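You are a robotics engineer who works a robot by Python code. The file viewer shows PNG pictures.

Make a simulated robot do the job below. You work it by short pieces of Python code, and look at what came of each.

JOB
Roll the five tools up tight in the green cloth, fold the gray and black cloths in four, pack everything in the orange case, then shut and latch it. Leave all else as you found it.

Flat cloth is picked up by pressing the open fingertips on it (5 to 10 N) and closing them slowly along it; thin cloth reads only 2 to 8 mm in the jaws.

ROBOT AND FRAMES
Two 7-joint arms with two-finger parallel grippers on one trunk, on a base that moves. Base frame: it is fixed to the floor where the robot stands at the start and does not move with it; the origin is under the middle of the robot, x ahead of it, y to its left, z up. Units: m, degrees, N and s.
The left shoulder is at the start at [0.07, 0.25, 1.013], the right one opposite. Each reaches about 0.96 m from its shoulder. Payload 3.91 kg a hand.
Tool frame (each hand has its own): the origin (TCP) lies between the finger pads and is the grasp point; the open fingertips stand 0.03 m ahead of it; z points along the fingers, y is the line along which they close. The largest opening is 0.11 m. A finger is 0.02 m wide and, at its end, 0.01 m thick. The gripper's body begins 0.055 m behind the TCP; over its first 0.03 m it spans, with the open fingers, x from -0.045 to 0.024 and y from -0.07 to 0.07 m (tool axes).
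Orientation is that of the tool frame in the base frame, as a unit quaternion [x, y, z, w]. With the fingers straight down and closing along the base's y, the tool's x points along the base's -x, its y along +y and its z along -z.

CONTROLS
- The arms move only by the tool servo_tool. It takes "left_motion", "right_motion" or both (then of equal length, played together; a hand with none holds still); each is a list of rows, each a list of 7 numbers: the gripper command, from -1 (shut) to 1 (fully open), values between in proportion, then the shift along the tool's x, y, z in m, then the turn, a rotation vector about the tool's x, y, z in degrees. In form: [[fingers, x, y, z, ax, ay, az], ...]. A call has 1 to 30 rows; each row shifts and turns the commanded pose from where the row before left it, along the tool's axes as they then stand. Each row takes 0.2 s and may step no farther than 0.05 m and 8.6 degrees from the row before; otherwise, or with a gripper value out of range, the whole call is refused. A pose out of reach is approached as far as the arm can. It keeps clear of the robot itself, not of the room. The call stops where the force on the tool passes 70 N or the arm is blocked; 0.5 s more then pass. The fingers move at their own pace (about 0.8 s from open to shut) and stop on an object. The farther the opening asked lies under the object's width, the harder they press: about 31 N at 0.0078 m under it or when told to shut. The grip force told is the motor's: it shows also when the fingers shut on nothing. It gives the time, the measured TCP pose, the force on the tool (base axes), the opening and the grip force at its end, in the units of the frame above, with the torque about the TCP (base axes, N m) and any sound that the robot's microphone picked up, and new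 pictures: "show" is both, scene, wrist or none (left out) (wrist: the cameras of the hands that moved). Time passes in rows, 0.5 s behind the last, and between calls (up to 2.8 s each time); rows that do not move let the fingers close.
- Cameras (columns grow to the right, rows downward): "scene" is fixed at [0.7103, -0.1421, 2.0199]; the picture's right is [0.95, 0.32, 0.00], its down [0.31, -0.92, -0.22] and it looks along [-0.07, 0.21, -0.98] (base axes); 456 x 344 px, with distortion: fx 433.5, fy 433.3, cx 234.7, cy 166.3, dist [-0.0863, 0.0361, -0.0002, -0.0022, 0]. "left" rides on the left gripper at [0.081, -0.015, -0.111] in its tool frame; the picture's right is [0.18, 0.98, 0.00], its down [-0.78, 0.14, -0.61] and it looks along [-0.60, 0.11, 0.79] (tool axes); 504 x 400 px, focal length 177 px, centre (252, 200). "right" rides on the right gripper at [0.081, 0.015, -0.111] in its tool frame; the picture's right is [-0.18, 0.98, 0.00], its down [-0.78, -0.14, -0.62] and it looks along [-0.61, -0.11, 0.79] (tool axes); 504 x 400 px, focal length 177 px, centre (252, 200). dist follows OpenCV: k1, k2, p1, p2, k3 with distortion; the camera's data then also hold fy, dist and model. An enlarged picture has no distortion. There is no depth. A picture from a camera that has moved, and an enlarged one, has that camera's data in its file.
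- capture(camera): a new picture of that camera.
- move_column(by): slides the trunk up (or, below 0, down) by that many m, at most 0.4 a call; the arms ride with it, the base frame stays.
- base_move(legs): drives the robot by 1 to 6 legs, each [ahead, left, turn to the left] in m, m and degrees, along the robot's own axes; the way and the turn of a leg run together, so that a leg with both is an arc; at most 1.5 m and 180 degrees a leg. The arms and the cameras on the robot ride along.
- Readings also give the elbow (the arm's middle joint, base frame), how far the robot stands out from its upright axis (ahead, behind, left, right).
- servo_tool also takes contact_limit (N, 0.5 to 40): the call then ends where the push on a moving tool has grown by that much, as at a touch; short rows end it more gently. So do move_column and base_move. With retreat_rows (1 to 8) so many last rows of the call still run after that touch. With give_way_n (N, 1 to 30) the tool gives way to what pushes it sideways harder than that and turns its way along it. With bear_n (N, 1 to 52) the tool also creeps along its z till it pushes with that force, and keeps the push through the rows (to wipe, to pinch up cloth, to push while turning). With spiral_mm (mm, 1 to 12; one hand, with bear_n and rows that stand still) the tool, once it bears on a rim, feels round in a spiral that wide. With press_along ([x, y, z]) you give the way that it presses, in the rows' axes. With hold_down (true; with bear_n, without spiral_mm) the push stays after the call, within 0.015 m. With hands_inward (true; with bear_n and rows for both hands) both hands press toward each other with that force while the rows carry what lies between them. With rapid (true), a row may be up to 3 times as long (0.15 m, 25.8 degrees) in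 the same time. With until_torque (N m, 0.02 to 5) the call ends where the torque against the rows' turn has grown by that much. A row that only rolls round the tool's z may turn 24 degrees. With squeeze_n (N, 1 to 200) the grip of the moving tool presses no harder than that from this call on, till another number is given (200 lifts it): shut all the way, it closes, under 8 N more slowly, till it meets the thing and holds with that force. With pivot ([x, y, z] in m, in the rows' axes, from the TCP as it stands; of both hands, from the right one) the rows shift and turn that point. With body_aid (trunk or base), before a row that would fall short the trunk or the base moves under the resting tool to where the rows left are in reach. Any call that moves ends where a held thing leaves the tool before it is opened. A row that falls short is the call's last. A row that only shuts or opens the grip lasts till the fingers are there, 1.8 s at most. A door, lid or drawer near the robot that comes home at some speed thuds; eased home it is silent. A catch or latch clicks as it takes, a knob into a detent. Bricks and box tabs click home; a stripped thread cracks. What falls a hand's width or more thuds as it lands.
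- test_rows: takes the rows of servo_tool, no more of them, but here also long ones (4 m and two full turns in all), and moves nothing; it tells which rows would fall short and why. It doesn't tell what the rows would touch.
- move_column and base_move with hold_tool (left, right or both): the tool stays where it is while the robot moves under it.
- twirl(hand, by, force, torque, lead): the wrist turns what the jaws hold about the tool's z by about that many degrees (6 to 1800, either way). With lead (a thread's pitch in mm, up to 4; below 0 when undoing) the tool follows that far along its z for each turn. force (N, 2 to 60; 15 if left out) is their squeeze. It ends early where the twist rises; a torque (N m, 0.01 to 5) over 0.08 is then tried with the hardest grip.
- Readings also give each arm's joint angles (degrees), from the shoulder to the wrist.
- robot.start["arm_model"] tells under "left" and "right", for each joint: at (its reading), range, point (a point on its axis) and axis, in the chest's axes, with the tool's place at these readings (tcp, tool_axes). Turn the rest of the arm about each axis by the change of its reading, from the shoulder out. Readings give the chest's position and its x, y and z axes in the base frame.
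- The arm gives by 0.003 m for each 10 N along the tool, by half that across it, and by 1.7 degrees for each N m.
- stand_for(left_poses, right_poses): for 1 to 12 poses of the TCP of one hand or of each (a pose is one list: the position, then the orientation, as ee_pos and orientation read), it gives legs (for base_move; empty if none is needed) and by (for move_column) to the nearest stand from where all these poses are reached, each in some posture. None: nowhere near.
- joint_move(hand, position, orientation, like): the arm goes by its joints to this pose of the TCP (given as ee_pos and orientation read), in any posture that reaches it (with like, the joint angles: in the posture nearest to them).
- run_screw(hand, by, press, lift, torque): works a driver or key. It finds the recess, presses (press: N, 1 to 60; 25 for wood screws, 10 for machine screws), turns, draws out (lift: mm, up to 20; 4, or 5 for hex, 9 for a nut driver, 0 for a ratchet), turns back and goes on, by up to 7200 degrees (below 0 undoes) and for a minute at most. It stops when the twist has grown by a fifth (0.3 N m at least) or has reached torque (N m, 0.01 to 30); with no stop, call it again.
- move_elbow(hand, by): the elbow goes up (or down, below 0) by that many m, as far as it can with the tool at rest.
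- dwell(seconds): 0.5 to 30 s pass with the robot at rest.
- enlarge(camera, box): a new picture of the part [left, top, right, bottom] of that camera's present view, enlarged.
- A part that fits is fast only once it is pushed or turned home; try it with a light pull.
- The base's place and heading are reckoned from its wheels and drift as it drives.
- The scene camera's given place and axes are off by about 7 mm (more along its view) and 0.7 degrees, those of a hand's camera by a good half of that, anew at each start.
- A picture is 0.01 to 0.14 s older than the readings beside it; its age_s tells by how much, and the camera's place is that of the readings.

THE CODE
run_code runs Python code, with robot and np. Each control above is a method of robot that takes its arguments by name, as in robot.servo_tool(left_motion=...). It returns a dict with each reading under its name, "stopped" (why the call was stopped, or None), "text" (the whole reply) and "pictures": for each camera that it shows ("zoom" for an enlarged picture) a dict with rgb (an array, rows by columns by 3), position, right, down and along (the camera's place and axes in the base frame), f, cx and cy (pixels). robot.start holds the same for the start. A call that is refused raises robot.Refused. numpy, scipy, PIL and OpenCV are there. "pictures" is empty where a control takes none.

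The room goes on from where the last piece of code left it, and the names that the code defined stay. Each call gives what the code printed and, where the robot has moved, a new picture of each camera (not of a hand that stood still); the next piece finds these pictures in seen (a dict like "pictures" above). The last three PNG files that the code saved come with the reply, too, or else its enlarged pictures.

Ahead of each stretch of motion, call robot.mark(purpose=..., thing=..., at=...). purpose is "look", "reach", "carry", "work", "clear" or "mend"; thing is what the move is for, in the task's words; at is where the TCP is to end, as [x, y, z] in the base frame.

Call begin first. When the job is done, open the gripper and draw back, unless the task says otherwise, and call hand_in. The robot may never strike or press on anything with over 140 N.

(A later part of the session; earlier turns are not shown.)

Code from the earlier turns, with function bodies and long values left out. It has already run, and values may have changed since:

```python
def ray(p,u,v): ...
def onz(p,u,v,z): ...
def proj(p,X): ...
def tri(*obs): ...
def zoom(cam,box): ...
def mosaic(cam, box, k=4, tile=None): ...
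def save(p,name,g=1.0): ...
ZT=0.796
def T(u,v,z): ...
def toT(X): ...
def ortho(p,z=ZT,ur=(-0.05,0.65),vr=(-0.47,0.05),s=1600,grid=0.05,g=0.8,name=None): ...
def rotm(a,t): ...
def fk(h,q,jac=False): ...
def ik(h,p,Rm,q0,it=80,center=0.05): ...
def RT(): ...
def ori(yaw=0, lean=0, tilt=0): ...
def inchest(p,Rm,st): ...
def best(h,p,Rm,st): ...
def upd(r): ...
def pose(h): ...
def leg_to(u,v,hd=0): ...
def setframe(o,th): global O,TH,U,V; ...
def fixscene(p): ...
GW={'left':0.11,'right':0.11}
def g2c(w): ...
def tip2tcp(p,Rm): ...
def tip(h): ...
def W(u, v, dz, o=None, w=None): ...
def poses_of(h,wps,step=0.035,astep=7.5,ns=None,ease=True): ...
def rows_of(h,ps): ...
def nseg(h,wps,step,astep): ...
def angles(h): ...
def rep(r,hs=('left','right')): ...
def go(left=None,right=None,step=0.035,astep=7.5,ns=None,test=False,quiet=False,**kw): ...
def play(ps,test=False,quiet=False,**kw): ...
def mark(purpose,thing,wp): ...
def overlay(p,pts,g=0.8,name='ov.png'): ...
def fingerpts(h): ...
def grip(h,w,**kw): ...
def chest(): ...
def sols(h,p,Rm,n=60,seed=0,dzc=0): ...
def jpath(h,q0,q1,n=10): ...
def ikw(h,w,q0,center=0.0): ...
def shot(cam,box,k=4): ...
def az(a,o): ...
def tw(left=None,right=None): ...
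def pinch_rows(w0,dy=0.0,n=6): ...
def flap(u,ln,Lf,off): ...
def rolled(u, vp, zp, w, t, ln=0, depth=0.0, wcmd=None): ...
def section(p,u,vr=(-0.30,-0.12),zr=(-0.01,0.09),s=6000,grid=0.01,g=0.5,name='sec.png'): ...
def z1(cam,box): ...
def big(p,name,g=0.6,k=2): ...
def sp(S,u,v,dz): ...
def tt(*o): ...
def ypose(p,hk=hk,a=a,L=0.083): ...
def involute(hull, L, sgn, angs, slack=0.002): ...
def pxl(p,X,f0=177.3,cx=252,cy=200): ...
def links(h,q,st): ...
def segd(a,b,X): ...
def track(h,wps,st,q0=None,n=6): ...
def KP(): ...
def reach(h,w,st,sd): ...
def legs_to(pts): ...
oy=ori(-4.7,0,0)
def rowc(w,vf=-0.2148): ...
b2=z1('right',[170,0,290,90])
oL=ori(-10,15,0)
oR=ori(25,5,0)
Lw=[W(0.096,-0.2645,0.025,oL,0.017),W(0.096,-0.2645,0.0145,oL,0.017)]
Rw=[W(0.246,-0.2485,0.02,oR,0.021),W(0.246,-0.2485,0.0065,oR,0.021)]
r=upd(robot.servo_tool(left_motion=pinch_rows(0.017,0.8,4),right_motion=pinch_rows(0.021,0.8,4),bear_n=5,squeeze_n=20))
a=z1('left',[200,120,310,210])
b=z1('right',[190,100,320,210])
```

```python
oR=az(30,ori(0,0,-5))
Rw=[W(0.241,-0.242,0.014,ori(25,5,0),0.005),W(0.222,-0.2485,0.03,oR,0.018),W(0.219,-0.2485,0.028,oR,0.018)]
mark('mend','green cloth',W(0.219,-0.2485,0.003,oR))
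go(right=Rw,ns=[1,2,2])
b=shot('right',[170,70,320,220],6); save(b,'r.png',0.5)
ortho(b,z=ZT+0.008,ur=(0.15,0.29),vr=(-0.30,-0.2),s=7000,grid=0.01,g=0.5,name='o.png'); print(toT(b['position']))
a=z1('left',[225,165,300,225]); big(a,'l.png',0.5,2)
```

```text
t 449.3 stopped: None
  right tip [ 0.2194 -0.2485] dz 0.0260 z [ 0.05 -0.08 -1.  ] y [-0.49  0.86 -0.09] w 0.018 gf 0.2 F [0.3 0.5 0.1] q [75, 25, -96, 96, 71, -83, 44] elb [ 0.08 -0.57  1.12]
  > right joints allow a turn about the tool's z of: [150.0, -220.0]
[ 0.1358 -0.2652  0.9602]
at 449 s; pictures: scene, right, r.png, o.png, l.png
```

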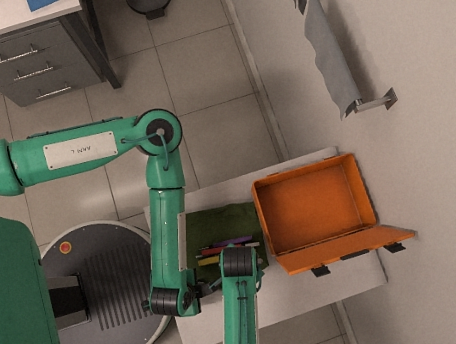

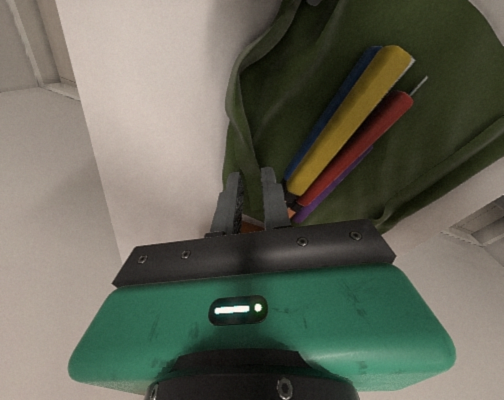

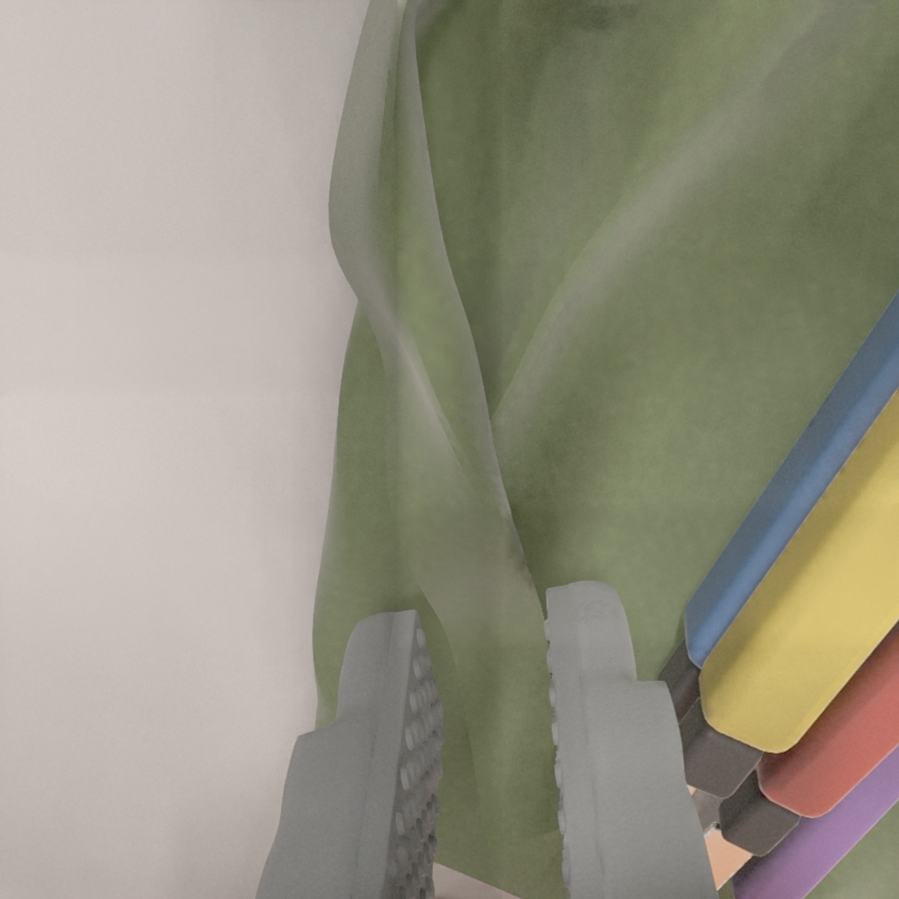

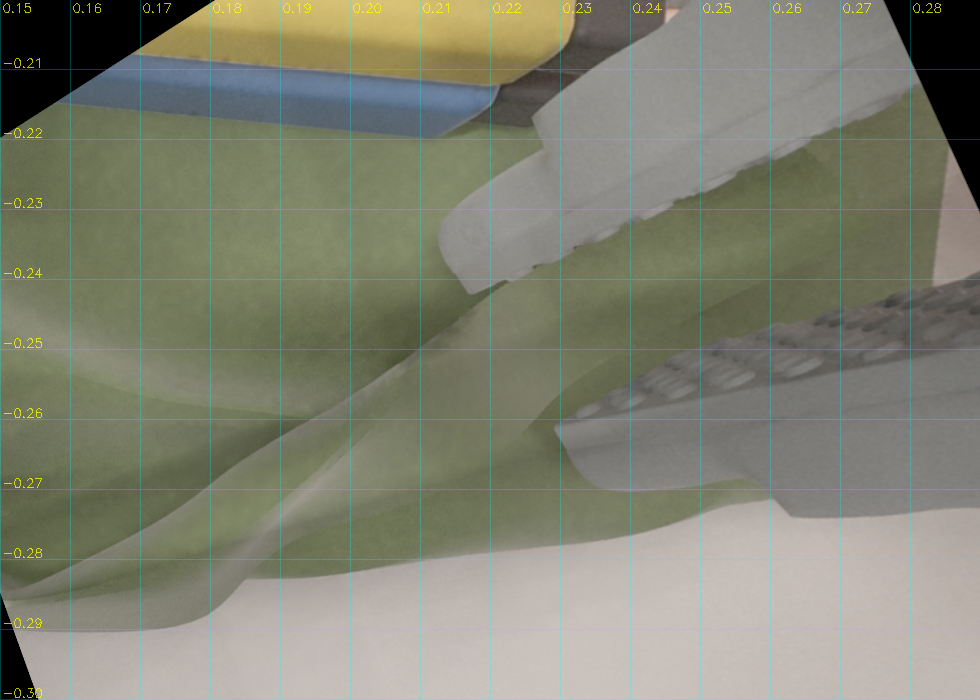

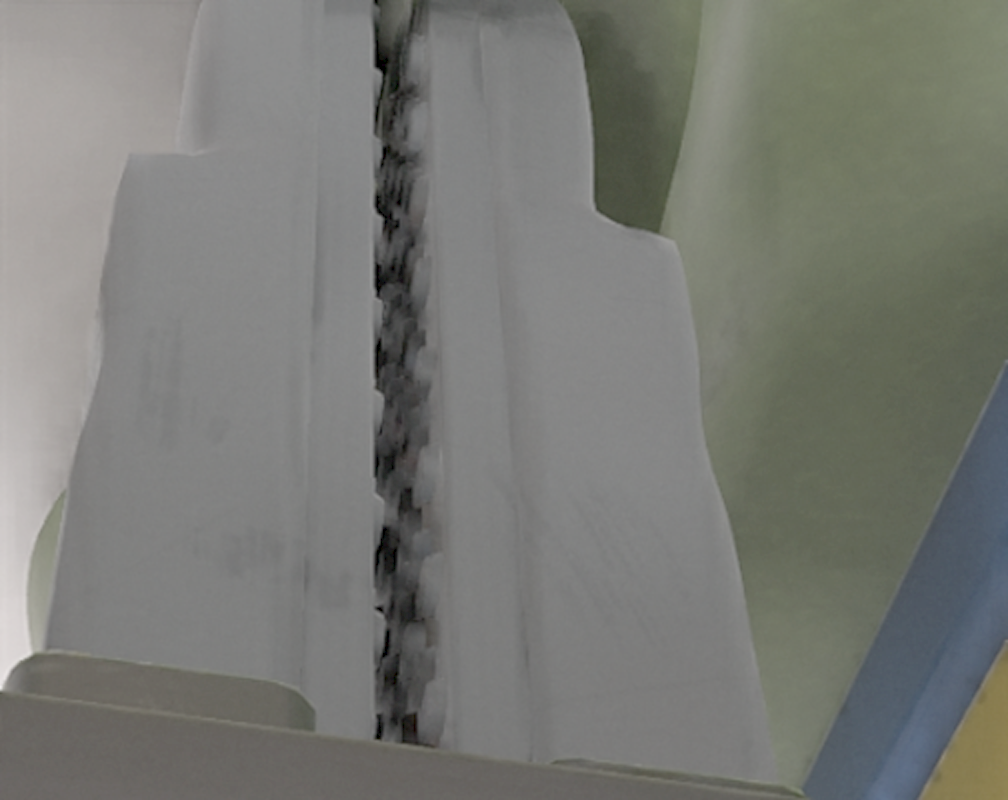

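```python
oR=az(34,ori(0,0,-2))
go(right=[W(0.214,-0.2525,0.016,oR,0.021),W(0.214,-0.2525,0.0055,oR,0.021)],ns=[1,2])
r=upd(robot.servo_tool(right_motion=[[g2c(0.021),0,0,0,0,0,0]]*3,bear_n=4)); rep(r,['right'])
b=z1('right',[200,120,310,210]); big(b,'r0.png',0.55,2)
r=upd(robot.servo_tool(right_motion=pinch_rows(0.021,0.6,4),bear_n=4,squeeze_n=20)); GW['right']=0.0; rep(r,['right'])
b=z1('right',[200,120,310,210]); big(b,'r.png',0.55,2)
```

```text
t 450.4 stopped: None
  right tip [ 0.2135 -0.2533] dz 0.0058 z [ 0.02 -0.03 -1.  ] y [-0.56  0.83 -0.03] w 0.021 gf 0.0 F [0.1 0.3 0.2] q [73, 26, -96, 96, 71, -80, 38] elb [ 0.08 -0.58  1.1 ]
  > right joints allow a turn about the tool's z of: [140.0, -210.0]
t 451.3 stopped: None
  right tip [ 0.2135 -0.2529] dz 0.0016 z [ 0.02 -0.03 -1.  ] y [-0.56  0.83 -0.03] w 0.021 gf 0.0 F [-0.4  0.3  4.6] q [73, 26, -96, 96, 71, -79, 38] elb [ 0.07 -0.58  1.1 ]
  > right joints allow a turn about the tool's z of: [140.0, -210.0]
t 454.0 stopped: None
  right tip [ 0.2104 -0.2478] dz 0.0031 z [ 0.02 -0.02 -1.  ] y [-0.56  0.83 -0.03] w 0.0021 gf 19.1 F [0.7 0.1 3.1] q [72, 26, -96, 96, 71, -80, 39] elb [ 0.08 -0.58  1.1 ]
  > right joints allow a turn about the tool's z of: [140.0, -210.0]
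at 454 s; pictures: scene, right, r0.png, r.png
```

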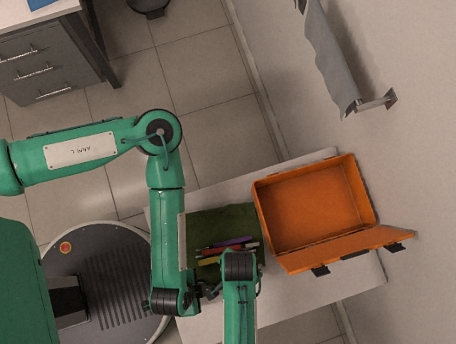

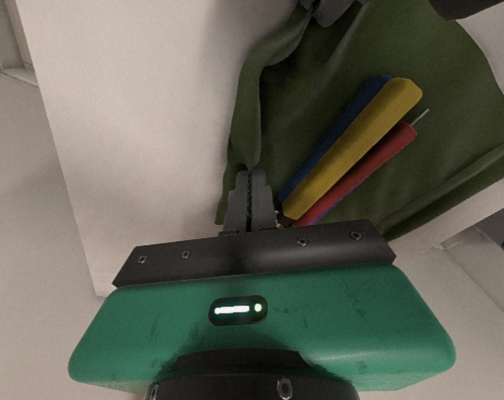

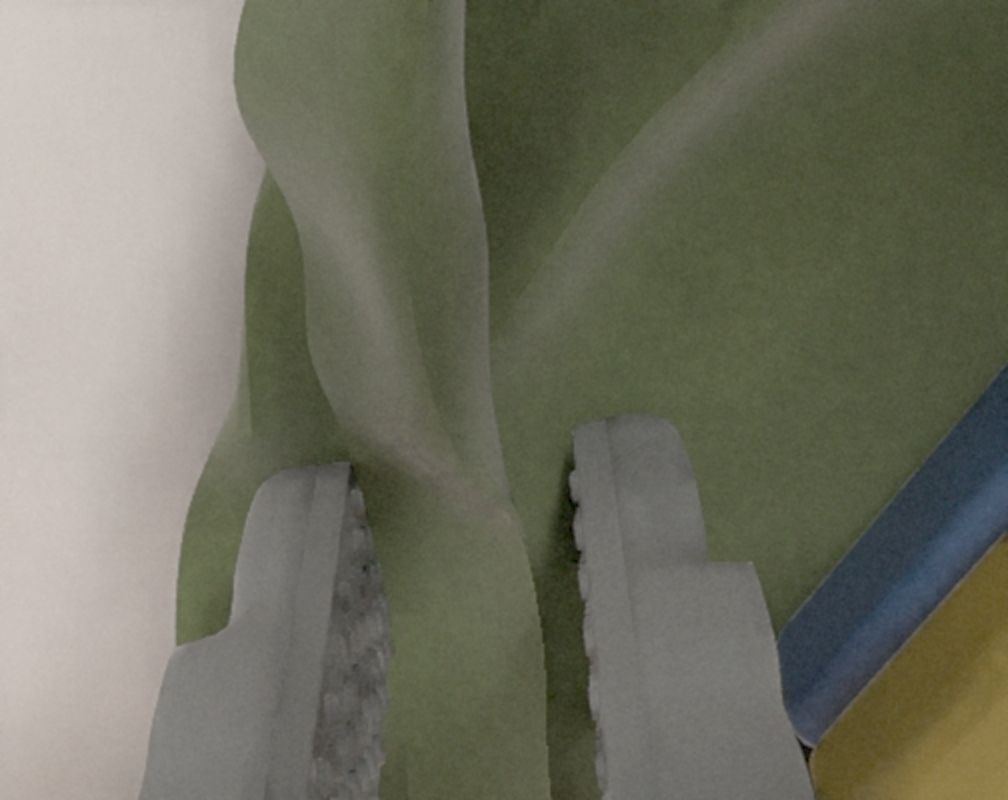

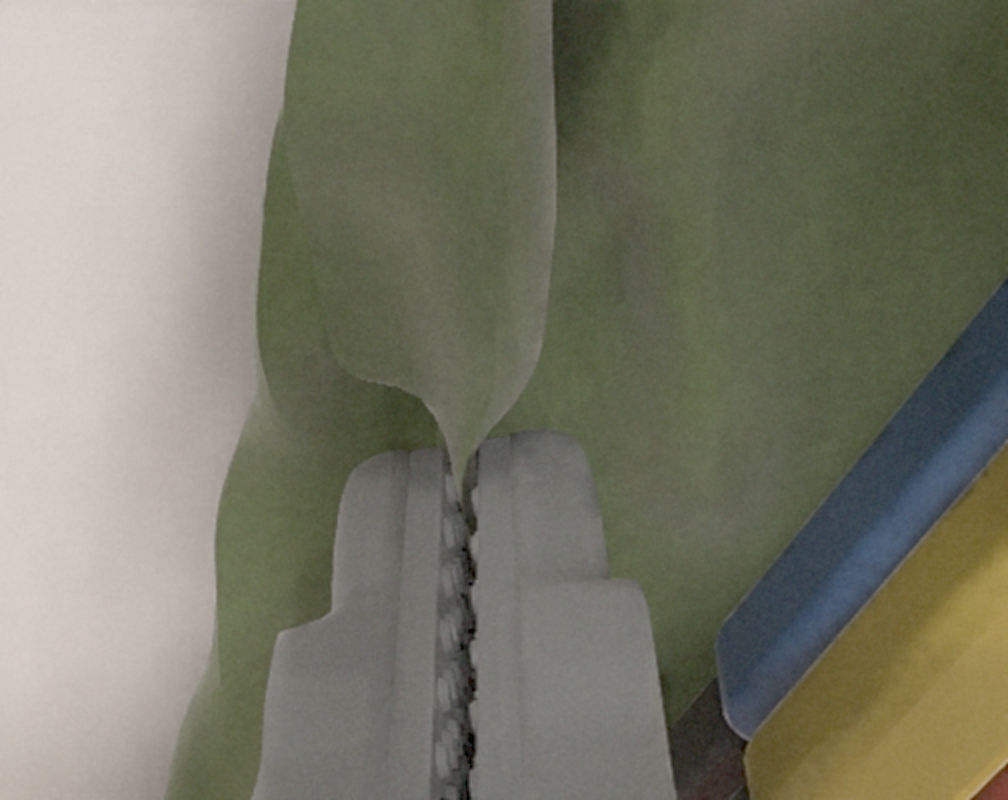

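```python
vfL=-0.2055; vfR=-0.219
Lw=[W(0.097,-0.262,0.022+0.008,ori(-8,17,0),0.0),W(0.096,vfL-0.054,0.052+0.008,ori(-6,19,0),0.0),W(0.096,vfL-0.028,0.073+0.008,ori(-4.5,19,0),0.0)]
Rw=[W(0.214,-0.258,0.022,ori(22,0,0),0.0),W(0.224,vfR-0.052,0.052,ori(6,0,0),0.0),W(0.226,vfR-0.027,0.072,ori(-4.5,0,0),0.0)]
r=tw(Lw,Rw)
if 'every row' in r['text']:
    mark('work','green cloth',Rw[-1])
    go(left=Lw,right=Rw,ns=[3,3,3])
    a=z1('left',[200,90,340,210]); big(a,'l.png',0.55,2)
    b=z1('right',[150,0,370,220]); big(b,'r.png',0.55,2)
    c=z1('scene',[190,225,280,295]); big(c,'s.png',0.6,2)
```

```text
every row is in reach
t 456.4 stopped: None
  left tip [ 0.096  -0.2328] dz 0.0787 z [ 0.32 -0.   -0.95] y [0.08 1.   0.03] w 0.0021 gf 19.1 F [-0.7 -0.1 -0.4] q [83, 9, -105, 116, -121, 86, -73] elb [0.12 0.12 1.16]
  right tip [ 0.226 -0.246] dz 0.0704 z [-0. -0. -1.] y [ 0.07  1.   -0.01] w 0.0021 gf 18.9 F [0.1 0.3 0.1] q [75, 26, -89, 97, 76, -86, 74] elb [ 0.08 -0.58  1.12]
  > left joints allow a turn about the tool's z of: [110.0, -270.0]
  > right joints allow a turn about the tool's z of: [100.0, -240.0]
at 456 s; pictures: scene, right, left, l.png, r.png, s.png
```

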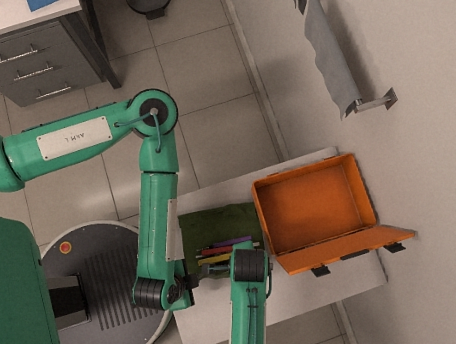

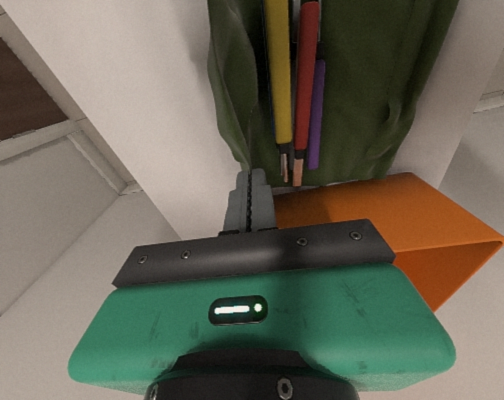

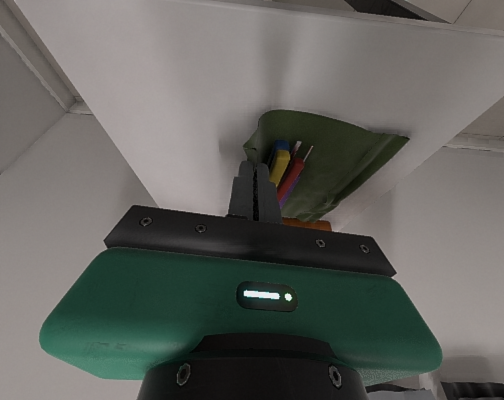

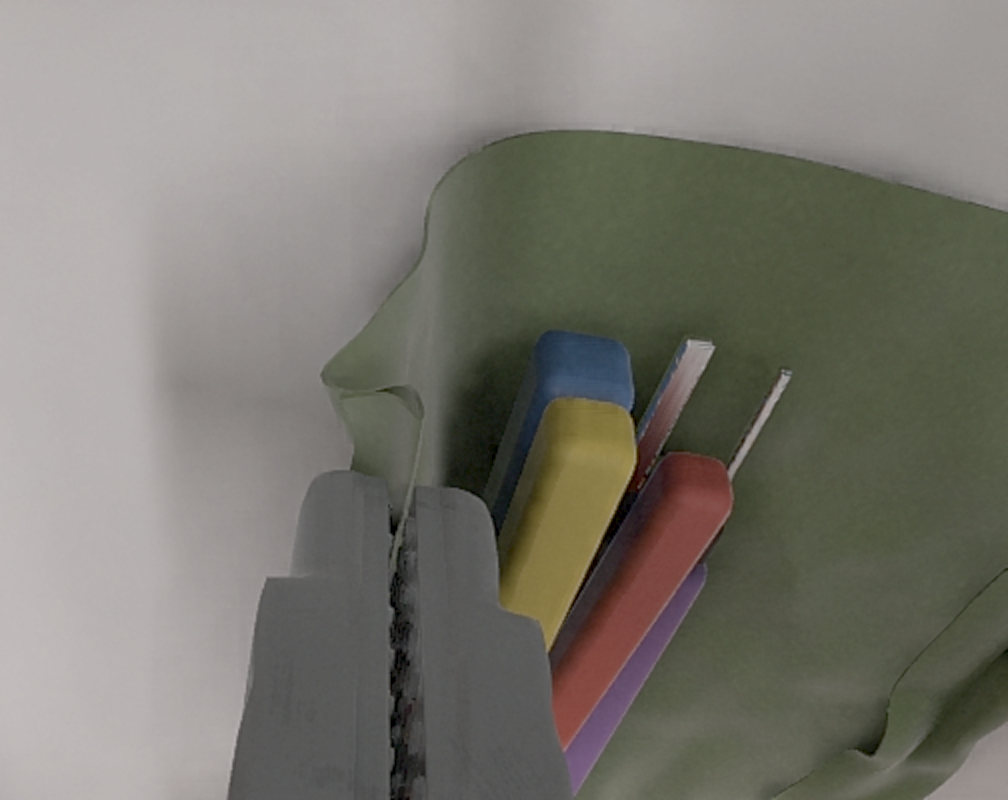

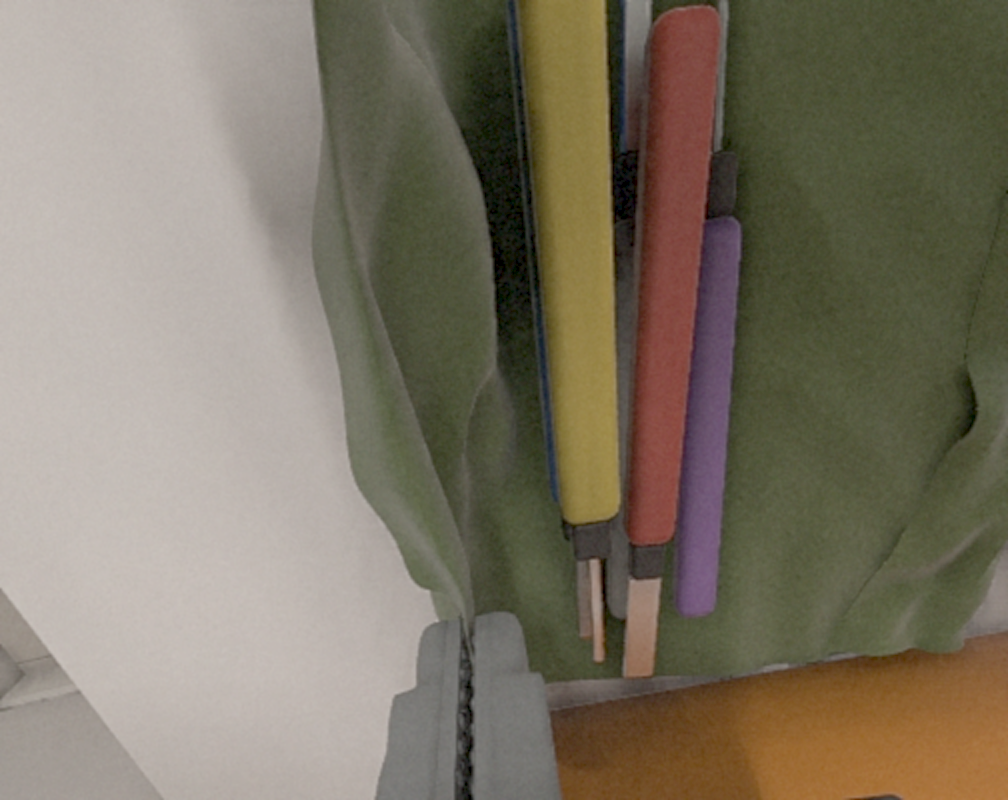

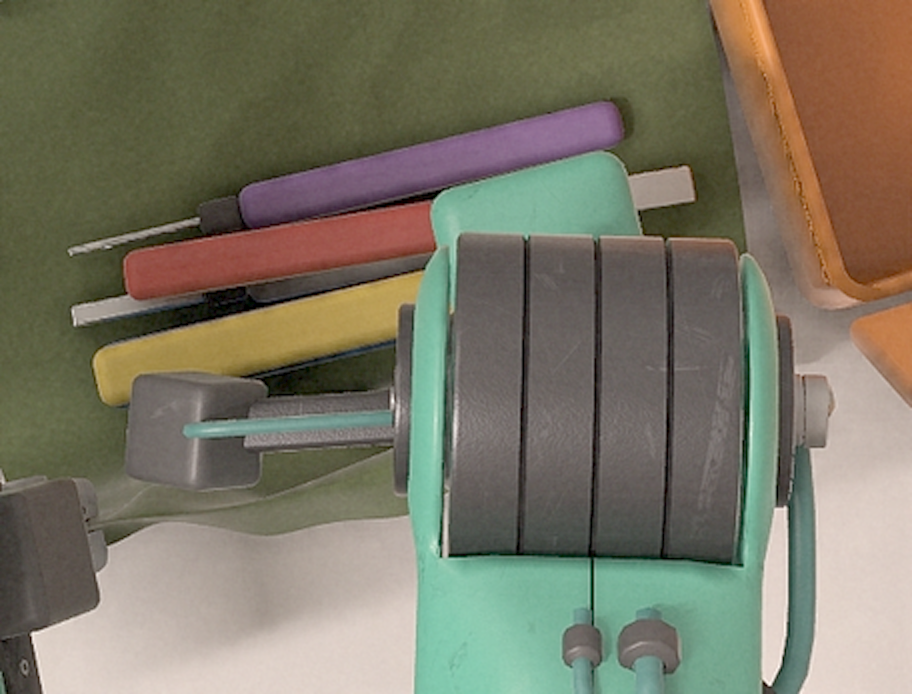

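```python
ortho(c,z=ZT+0.018,ur=(0.08,0.30),vr=(-0.25,-0.13),s=5000,grid=0.01,g=0.55,name='o.png')
a2=z1('left',[255,130,330,200]); big(a2,'l.png',0.5,2)
b2=z1('right',[255,110,345,200]); big(b2,'r.png',0.5,2)
```

```text
at 456 s; pictures: o.png, l.png, r.png
```

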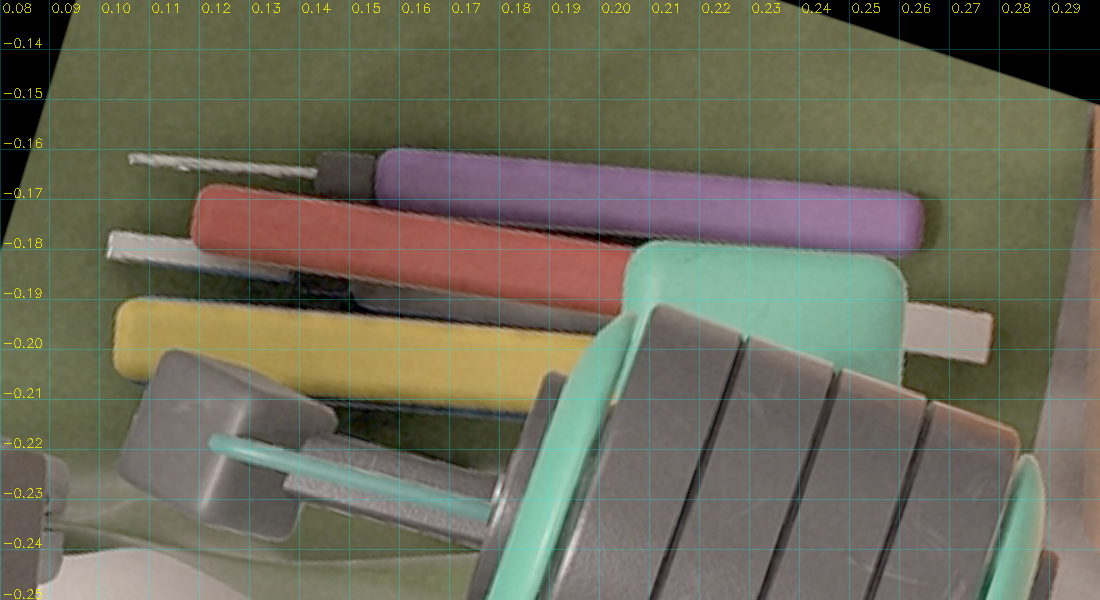

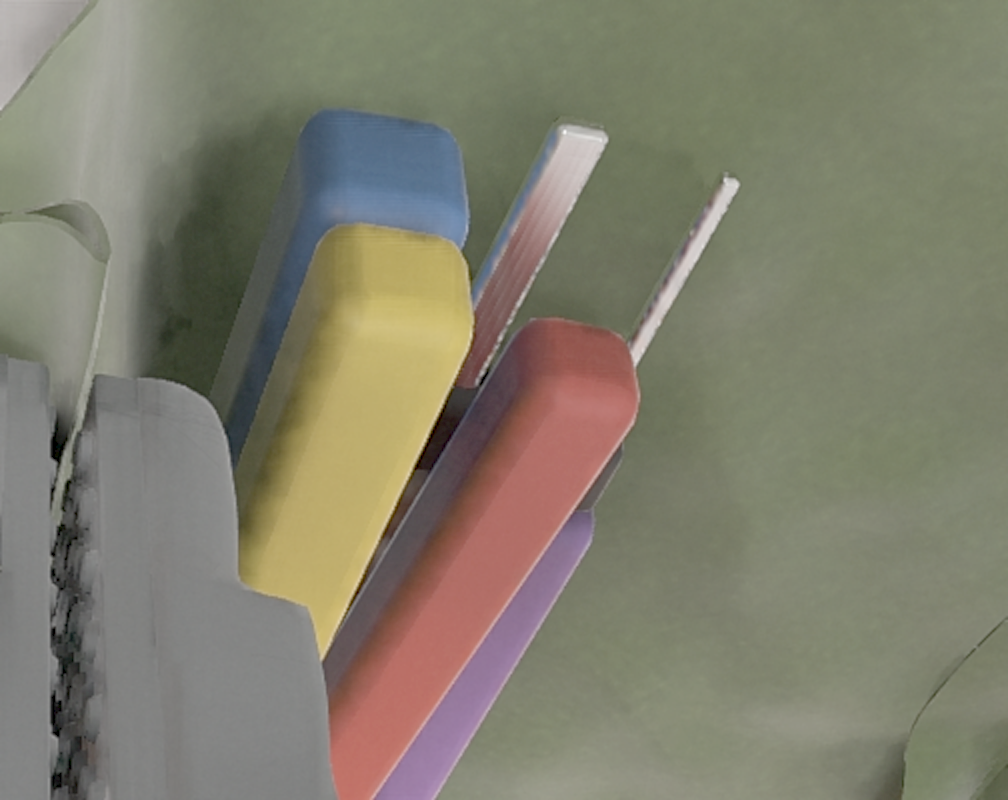

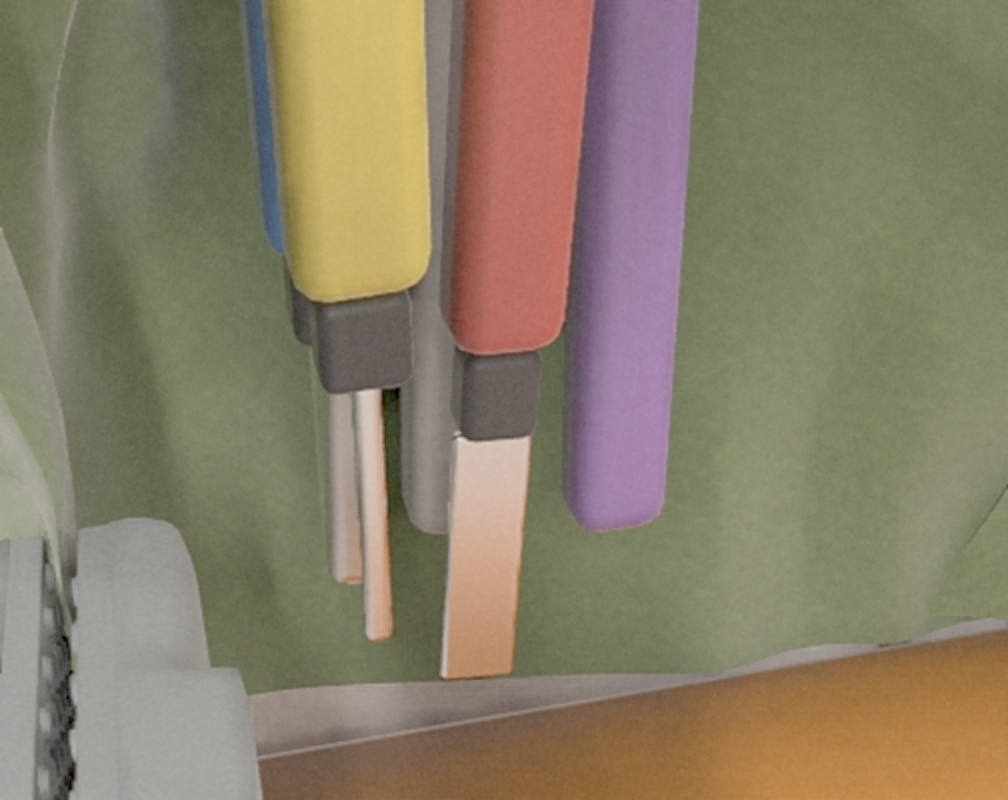

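```python
hr=[(0,0.002),(0.0005,0.036),(0.017,0.0365),(0.037,0.0285),(0.051,0.0155)]
angs=[90,112,135,158,180,196]
P=involute(hr,0.086,+1,angs,slack=0.001); print(np.round(P,4))
tl=np.interp(angs,[70,160],[0,-33])
Lw=[W(0.096+0.078*p[0],vfL+p[0],p[1]+0.008,az(-4.5,ori(0,19,t)),0.0) for p,t in zip(P,tl)]
Rw=[W(0.227+0.078*p[0],vfR+p[0],p[1],az(-4.5,ori(0,0,t)),0.0) for p,t in zip(P,tl)]
r=tw(Lw,Rw)
if 'every row' in r['text']:
    mark('work','green cloth',Rw[-1])
    go(left=Lw,right=Rw,ns=[2]*6)
    a=z1('left',[190,90,320,200]); big(a,'l.png',0.55,2)
    b=z1('right',[130,0,350,220]); big(b,'r.png',0.55,2)
    c=z1('scene',[175,220,280,300]); big(c,'s.png',0.6,2)
```

```text
[[-0.      0.087 ]
 [ 0.0196  0.0833]
 [ 0.0366  0.0721]
 [ 0.0478  0.0551]
 [ 0.0515  0.0365]
 [ 0.0502  0.027 ]]
every row is in reach
t 460.0 stopped: None
  left tip [ 0.1009 -0.1554] dz 0.0346 z [ 0.29 -0.54 -0.79] y [ 0.06  0.83 -0.55] w 0.0021 gf 19.2 F [-0.5  0.3 -0.1] q [68, 41, -103, 126, -145, 47, -76] elb [0.02 0.32 1.09]
  right tip [ 0.2312 -0.1686] dz 0.0268 z [-0.04 -0.54 -0.84] y [ 0.07  0.84 -0.54] w 0.0021 gf 19.3 F [ 0.2  0.2 -0.3] q [80, -4, -109, 67, 81, -102, 78] elb [ 0.12 -0.38  1.14]
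  > left joints allow a turn about the tool's z of: [130.0, -330.0]
  > right joints allow a turn about the tool's z of: [100.0, -250.0]
at 460 s; pictures: scene, right, left, l.png, r.png, s.png
```

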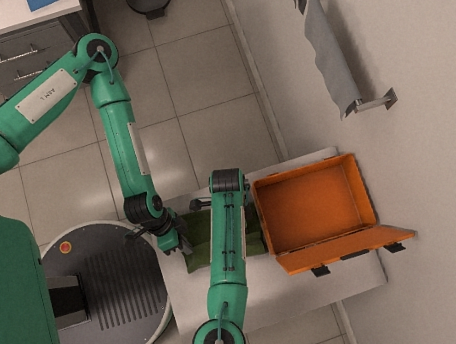

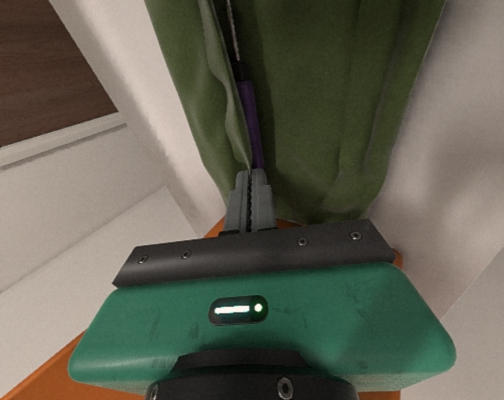

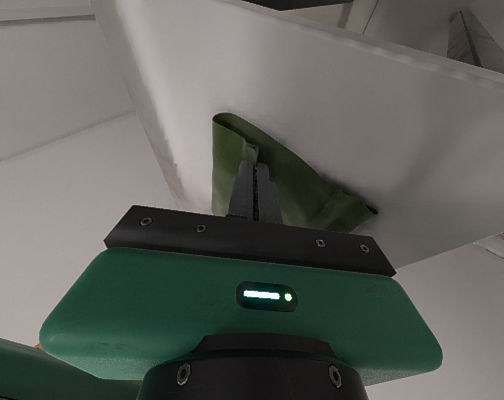

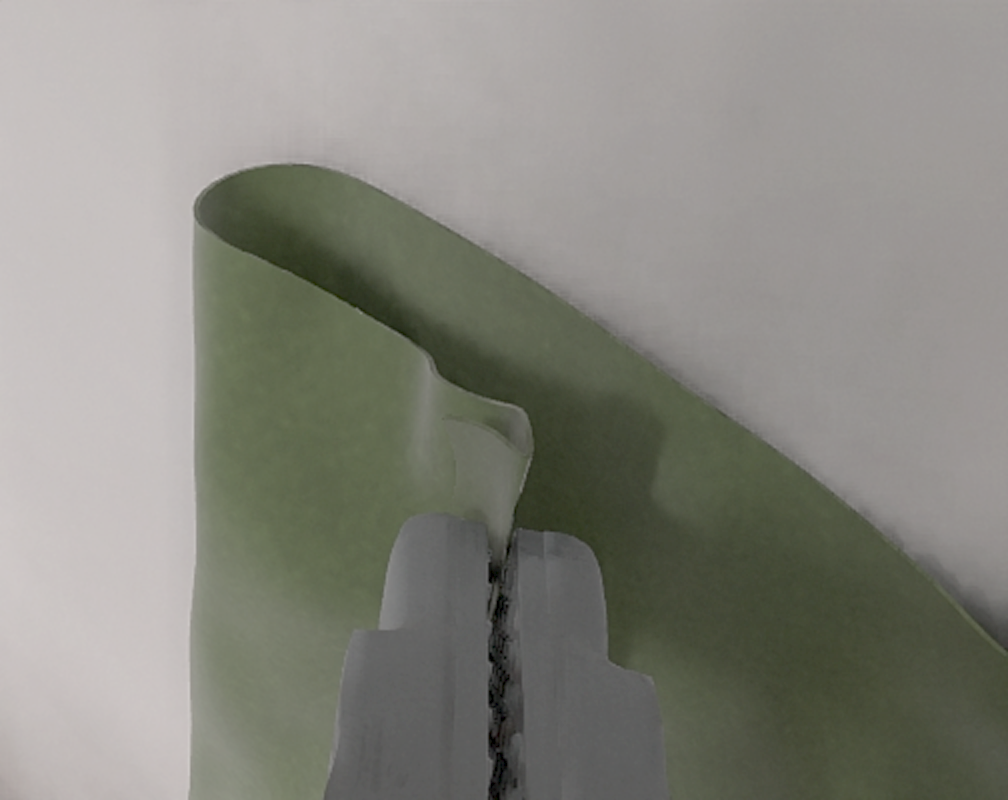

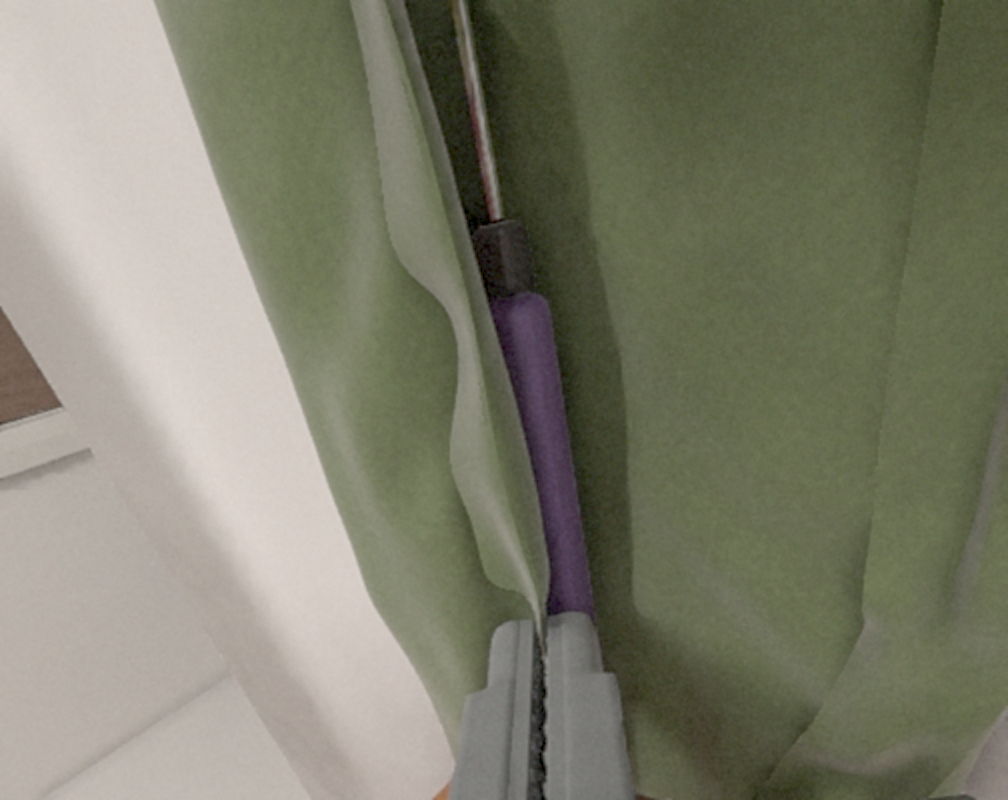

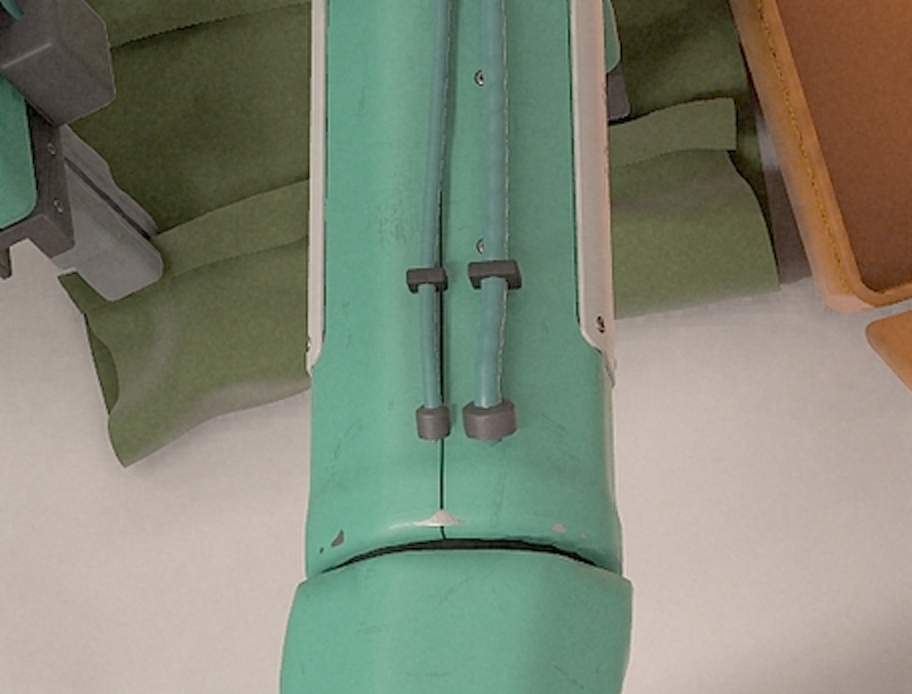

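```python
c=shot('scene',[165,195,285,300],6); ortho(c,z=ZT+0.008,ur=(0.04,0.32),vr=(-0.26,-0.02),s=3600,grid=0.01,g=0.55,name='s.png')
b=shot('right',[260,0,460,240],4); ortho(b,z=ZT+0.004,ur=(0.1,0.32),vr=(-0.2,-0.02),s=4500,grid=0.01,g=0.55,name='r.png')
```

```text
at 460 s; pictures: s.png, r.png
```

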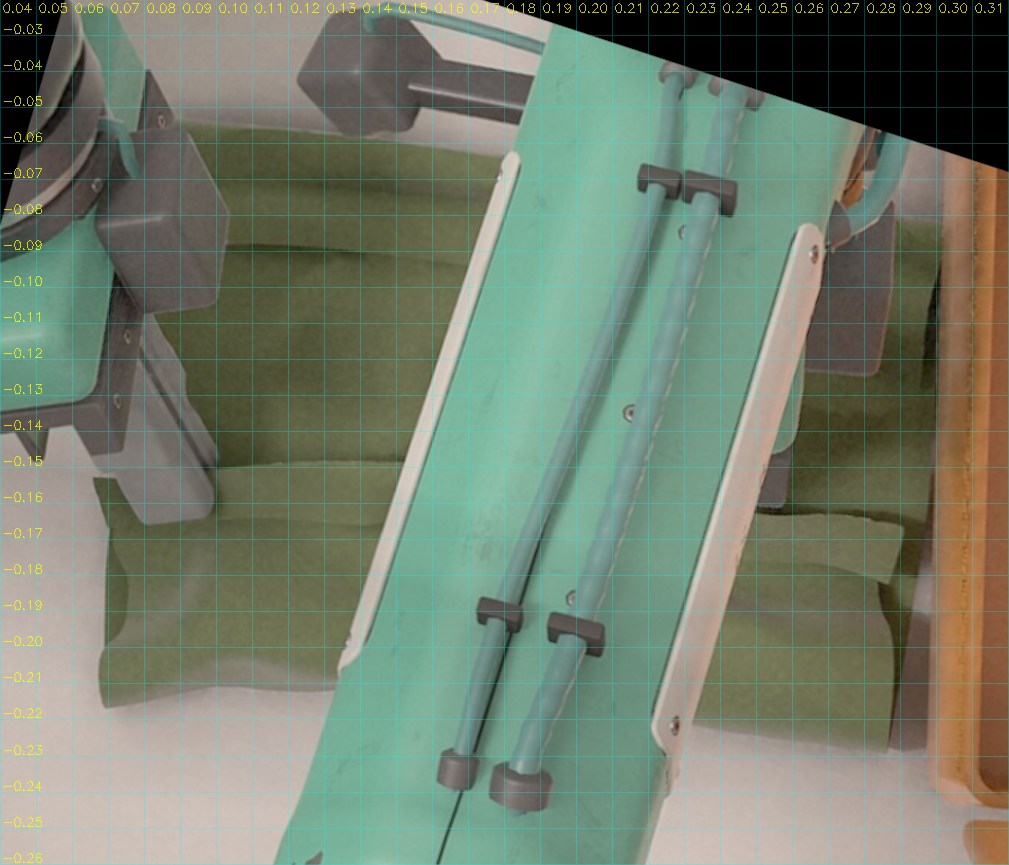

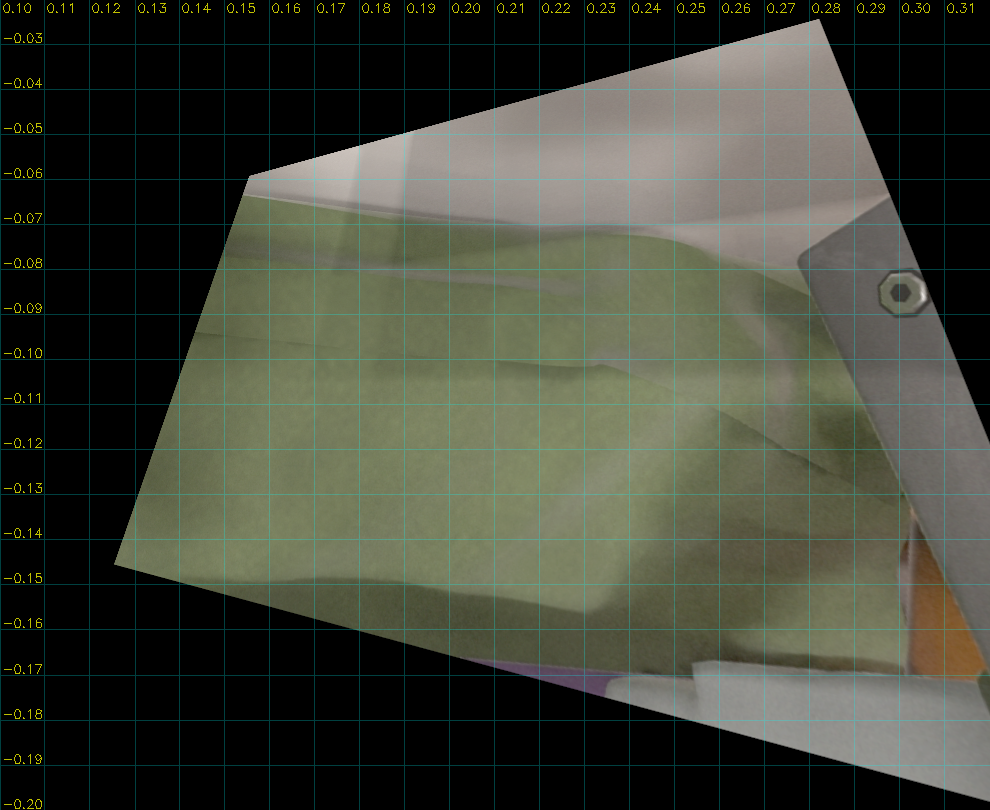

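```python
oL=az(-4.5,ori(0,19,-33)); oR=az(-4.5,ori(0,0,-33))
go(left=[W(0.101,-0.150,0.029,oL,0.0)],right=[W(0.2315,-0.164,0.024,oR,0.0)],ns=[2],quiet=True)
r=upd(robot.servo_tool(left_motion=[[g2c(0.014),0,0.005,-0.002,0,0,0],[g2c(0.014),0,0,0,0,0,0],[g2c(0.014),0,0,0,0,0,0]],right_motion=[[g2c(0.014),0,0.005,-0.002,0,0,0],[g2c(0.014),0,0,0,0,0,0],[g2c(0.014),0,0,0,0,0,0]])); GW['left']=GW['right']=0.014
oL2=az(-6,ori(0,15,0)); oR2=az(-6,ori(0,0,0))
Lw=[W(0.102,-0.125,0.038,oL,0.016),W(0.103,-0.095,0.05,az(-5,ori(0,17,-15)),0.021),W(0.104,-0.074,0.036,oL2,0.021)]
Rw=[W(0.233,-0.138,0.033,oR,0.016),W(0.237,-0.108,0.044,az(-5,ori(0,0,-15)),0.021),W(0.24,-0.088,0.03,oR2,0.021)]
r=tw(Lw,Rw)
if 'every row' in r['text']:
    mark('reach','green cloth',Rw[-1])
    go(left=Lw,right=Rw,ns=[2,3,3])
    a=shot('left',[130,80,330,220],5); ortho(a,z=ZT+0.0095,ur=(0.05,0.22),vr=(-0.2,-0.03),s=5000,grid=0.01,g=0.5,name='l.png')
    b=shot('right',[90,0,330,220],4); save(b,'r0.png',0.55); ortho(b,z=ZT+0.003,ur=(0.14,0.32),vr=(-0.2,-0.04),s=5000,grid=0.01,g=0.5,name='r.png')
```

```text
every row is in reach
t 464.0 stopped: None
  left tip [ 0.1048 -0.0739] dz 0.0364 z [ 0.26 -0.03 -0.97] y [0.1  0.99 0.  ] w 0.021 gf 0.0 F [-1.  -0.3  0. ] q [82, 34, -112, 126, -127, 75, -84] elb [0.07 0.28 1.16]
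  right tip [ 0.2401 -0.0882] dz 0.0298 z [ 0. -0. -1.] y [ 0.11  0.99 -0.  ] w 0.021 gf 0.0 F [ 0.   0.  -0.1] q [77, 4, -97, 76, 78, -79, 80] elb [ 0.11 -0.43  1.12]
  > left joints allow a turn about the tool's z of: [110.0, -310.0]
  > right joints allow a turn about the tool's z of: [90.0, -250.0]
at 464 s; pictures: scene, right, left, l.png, r0.png, r.png
```

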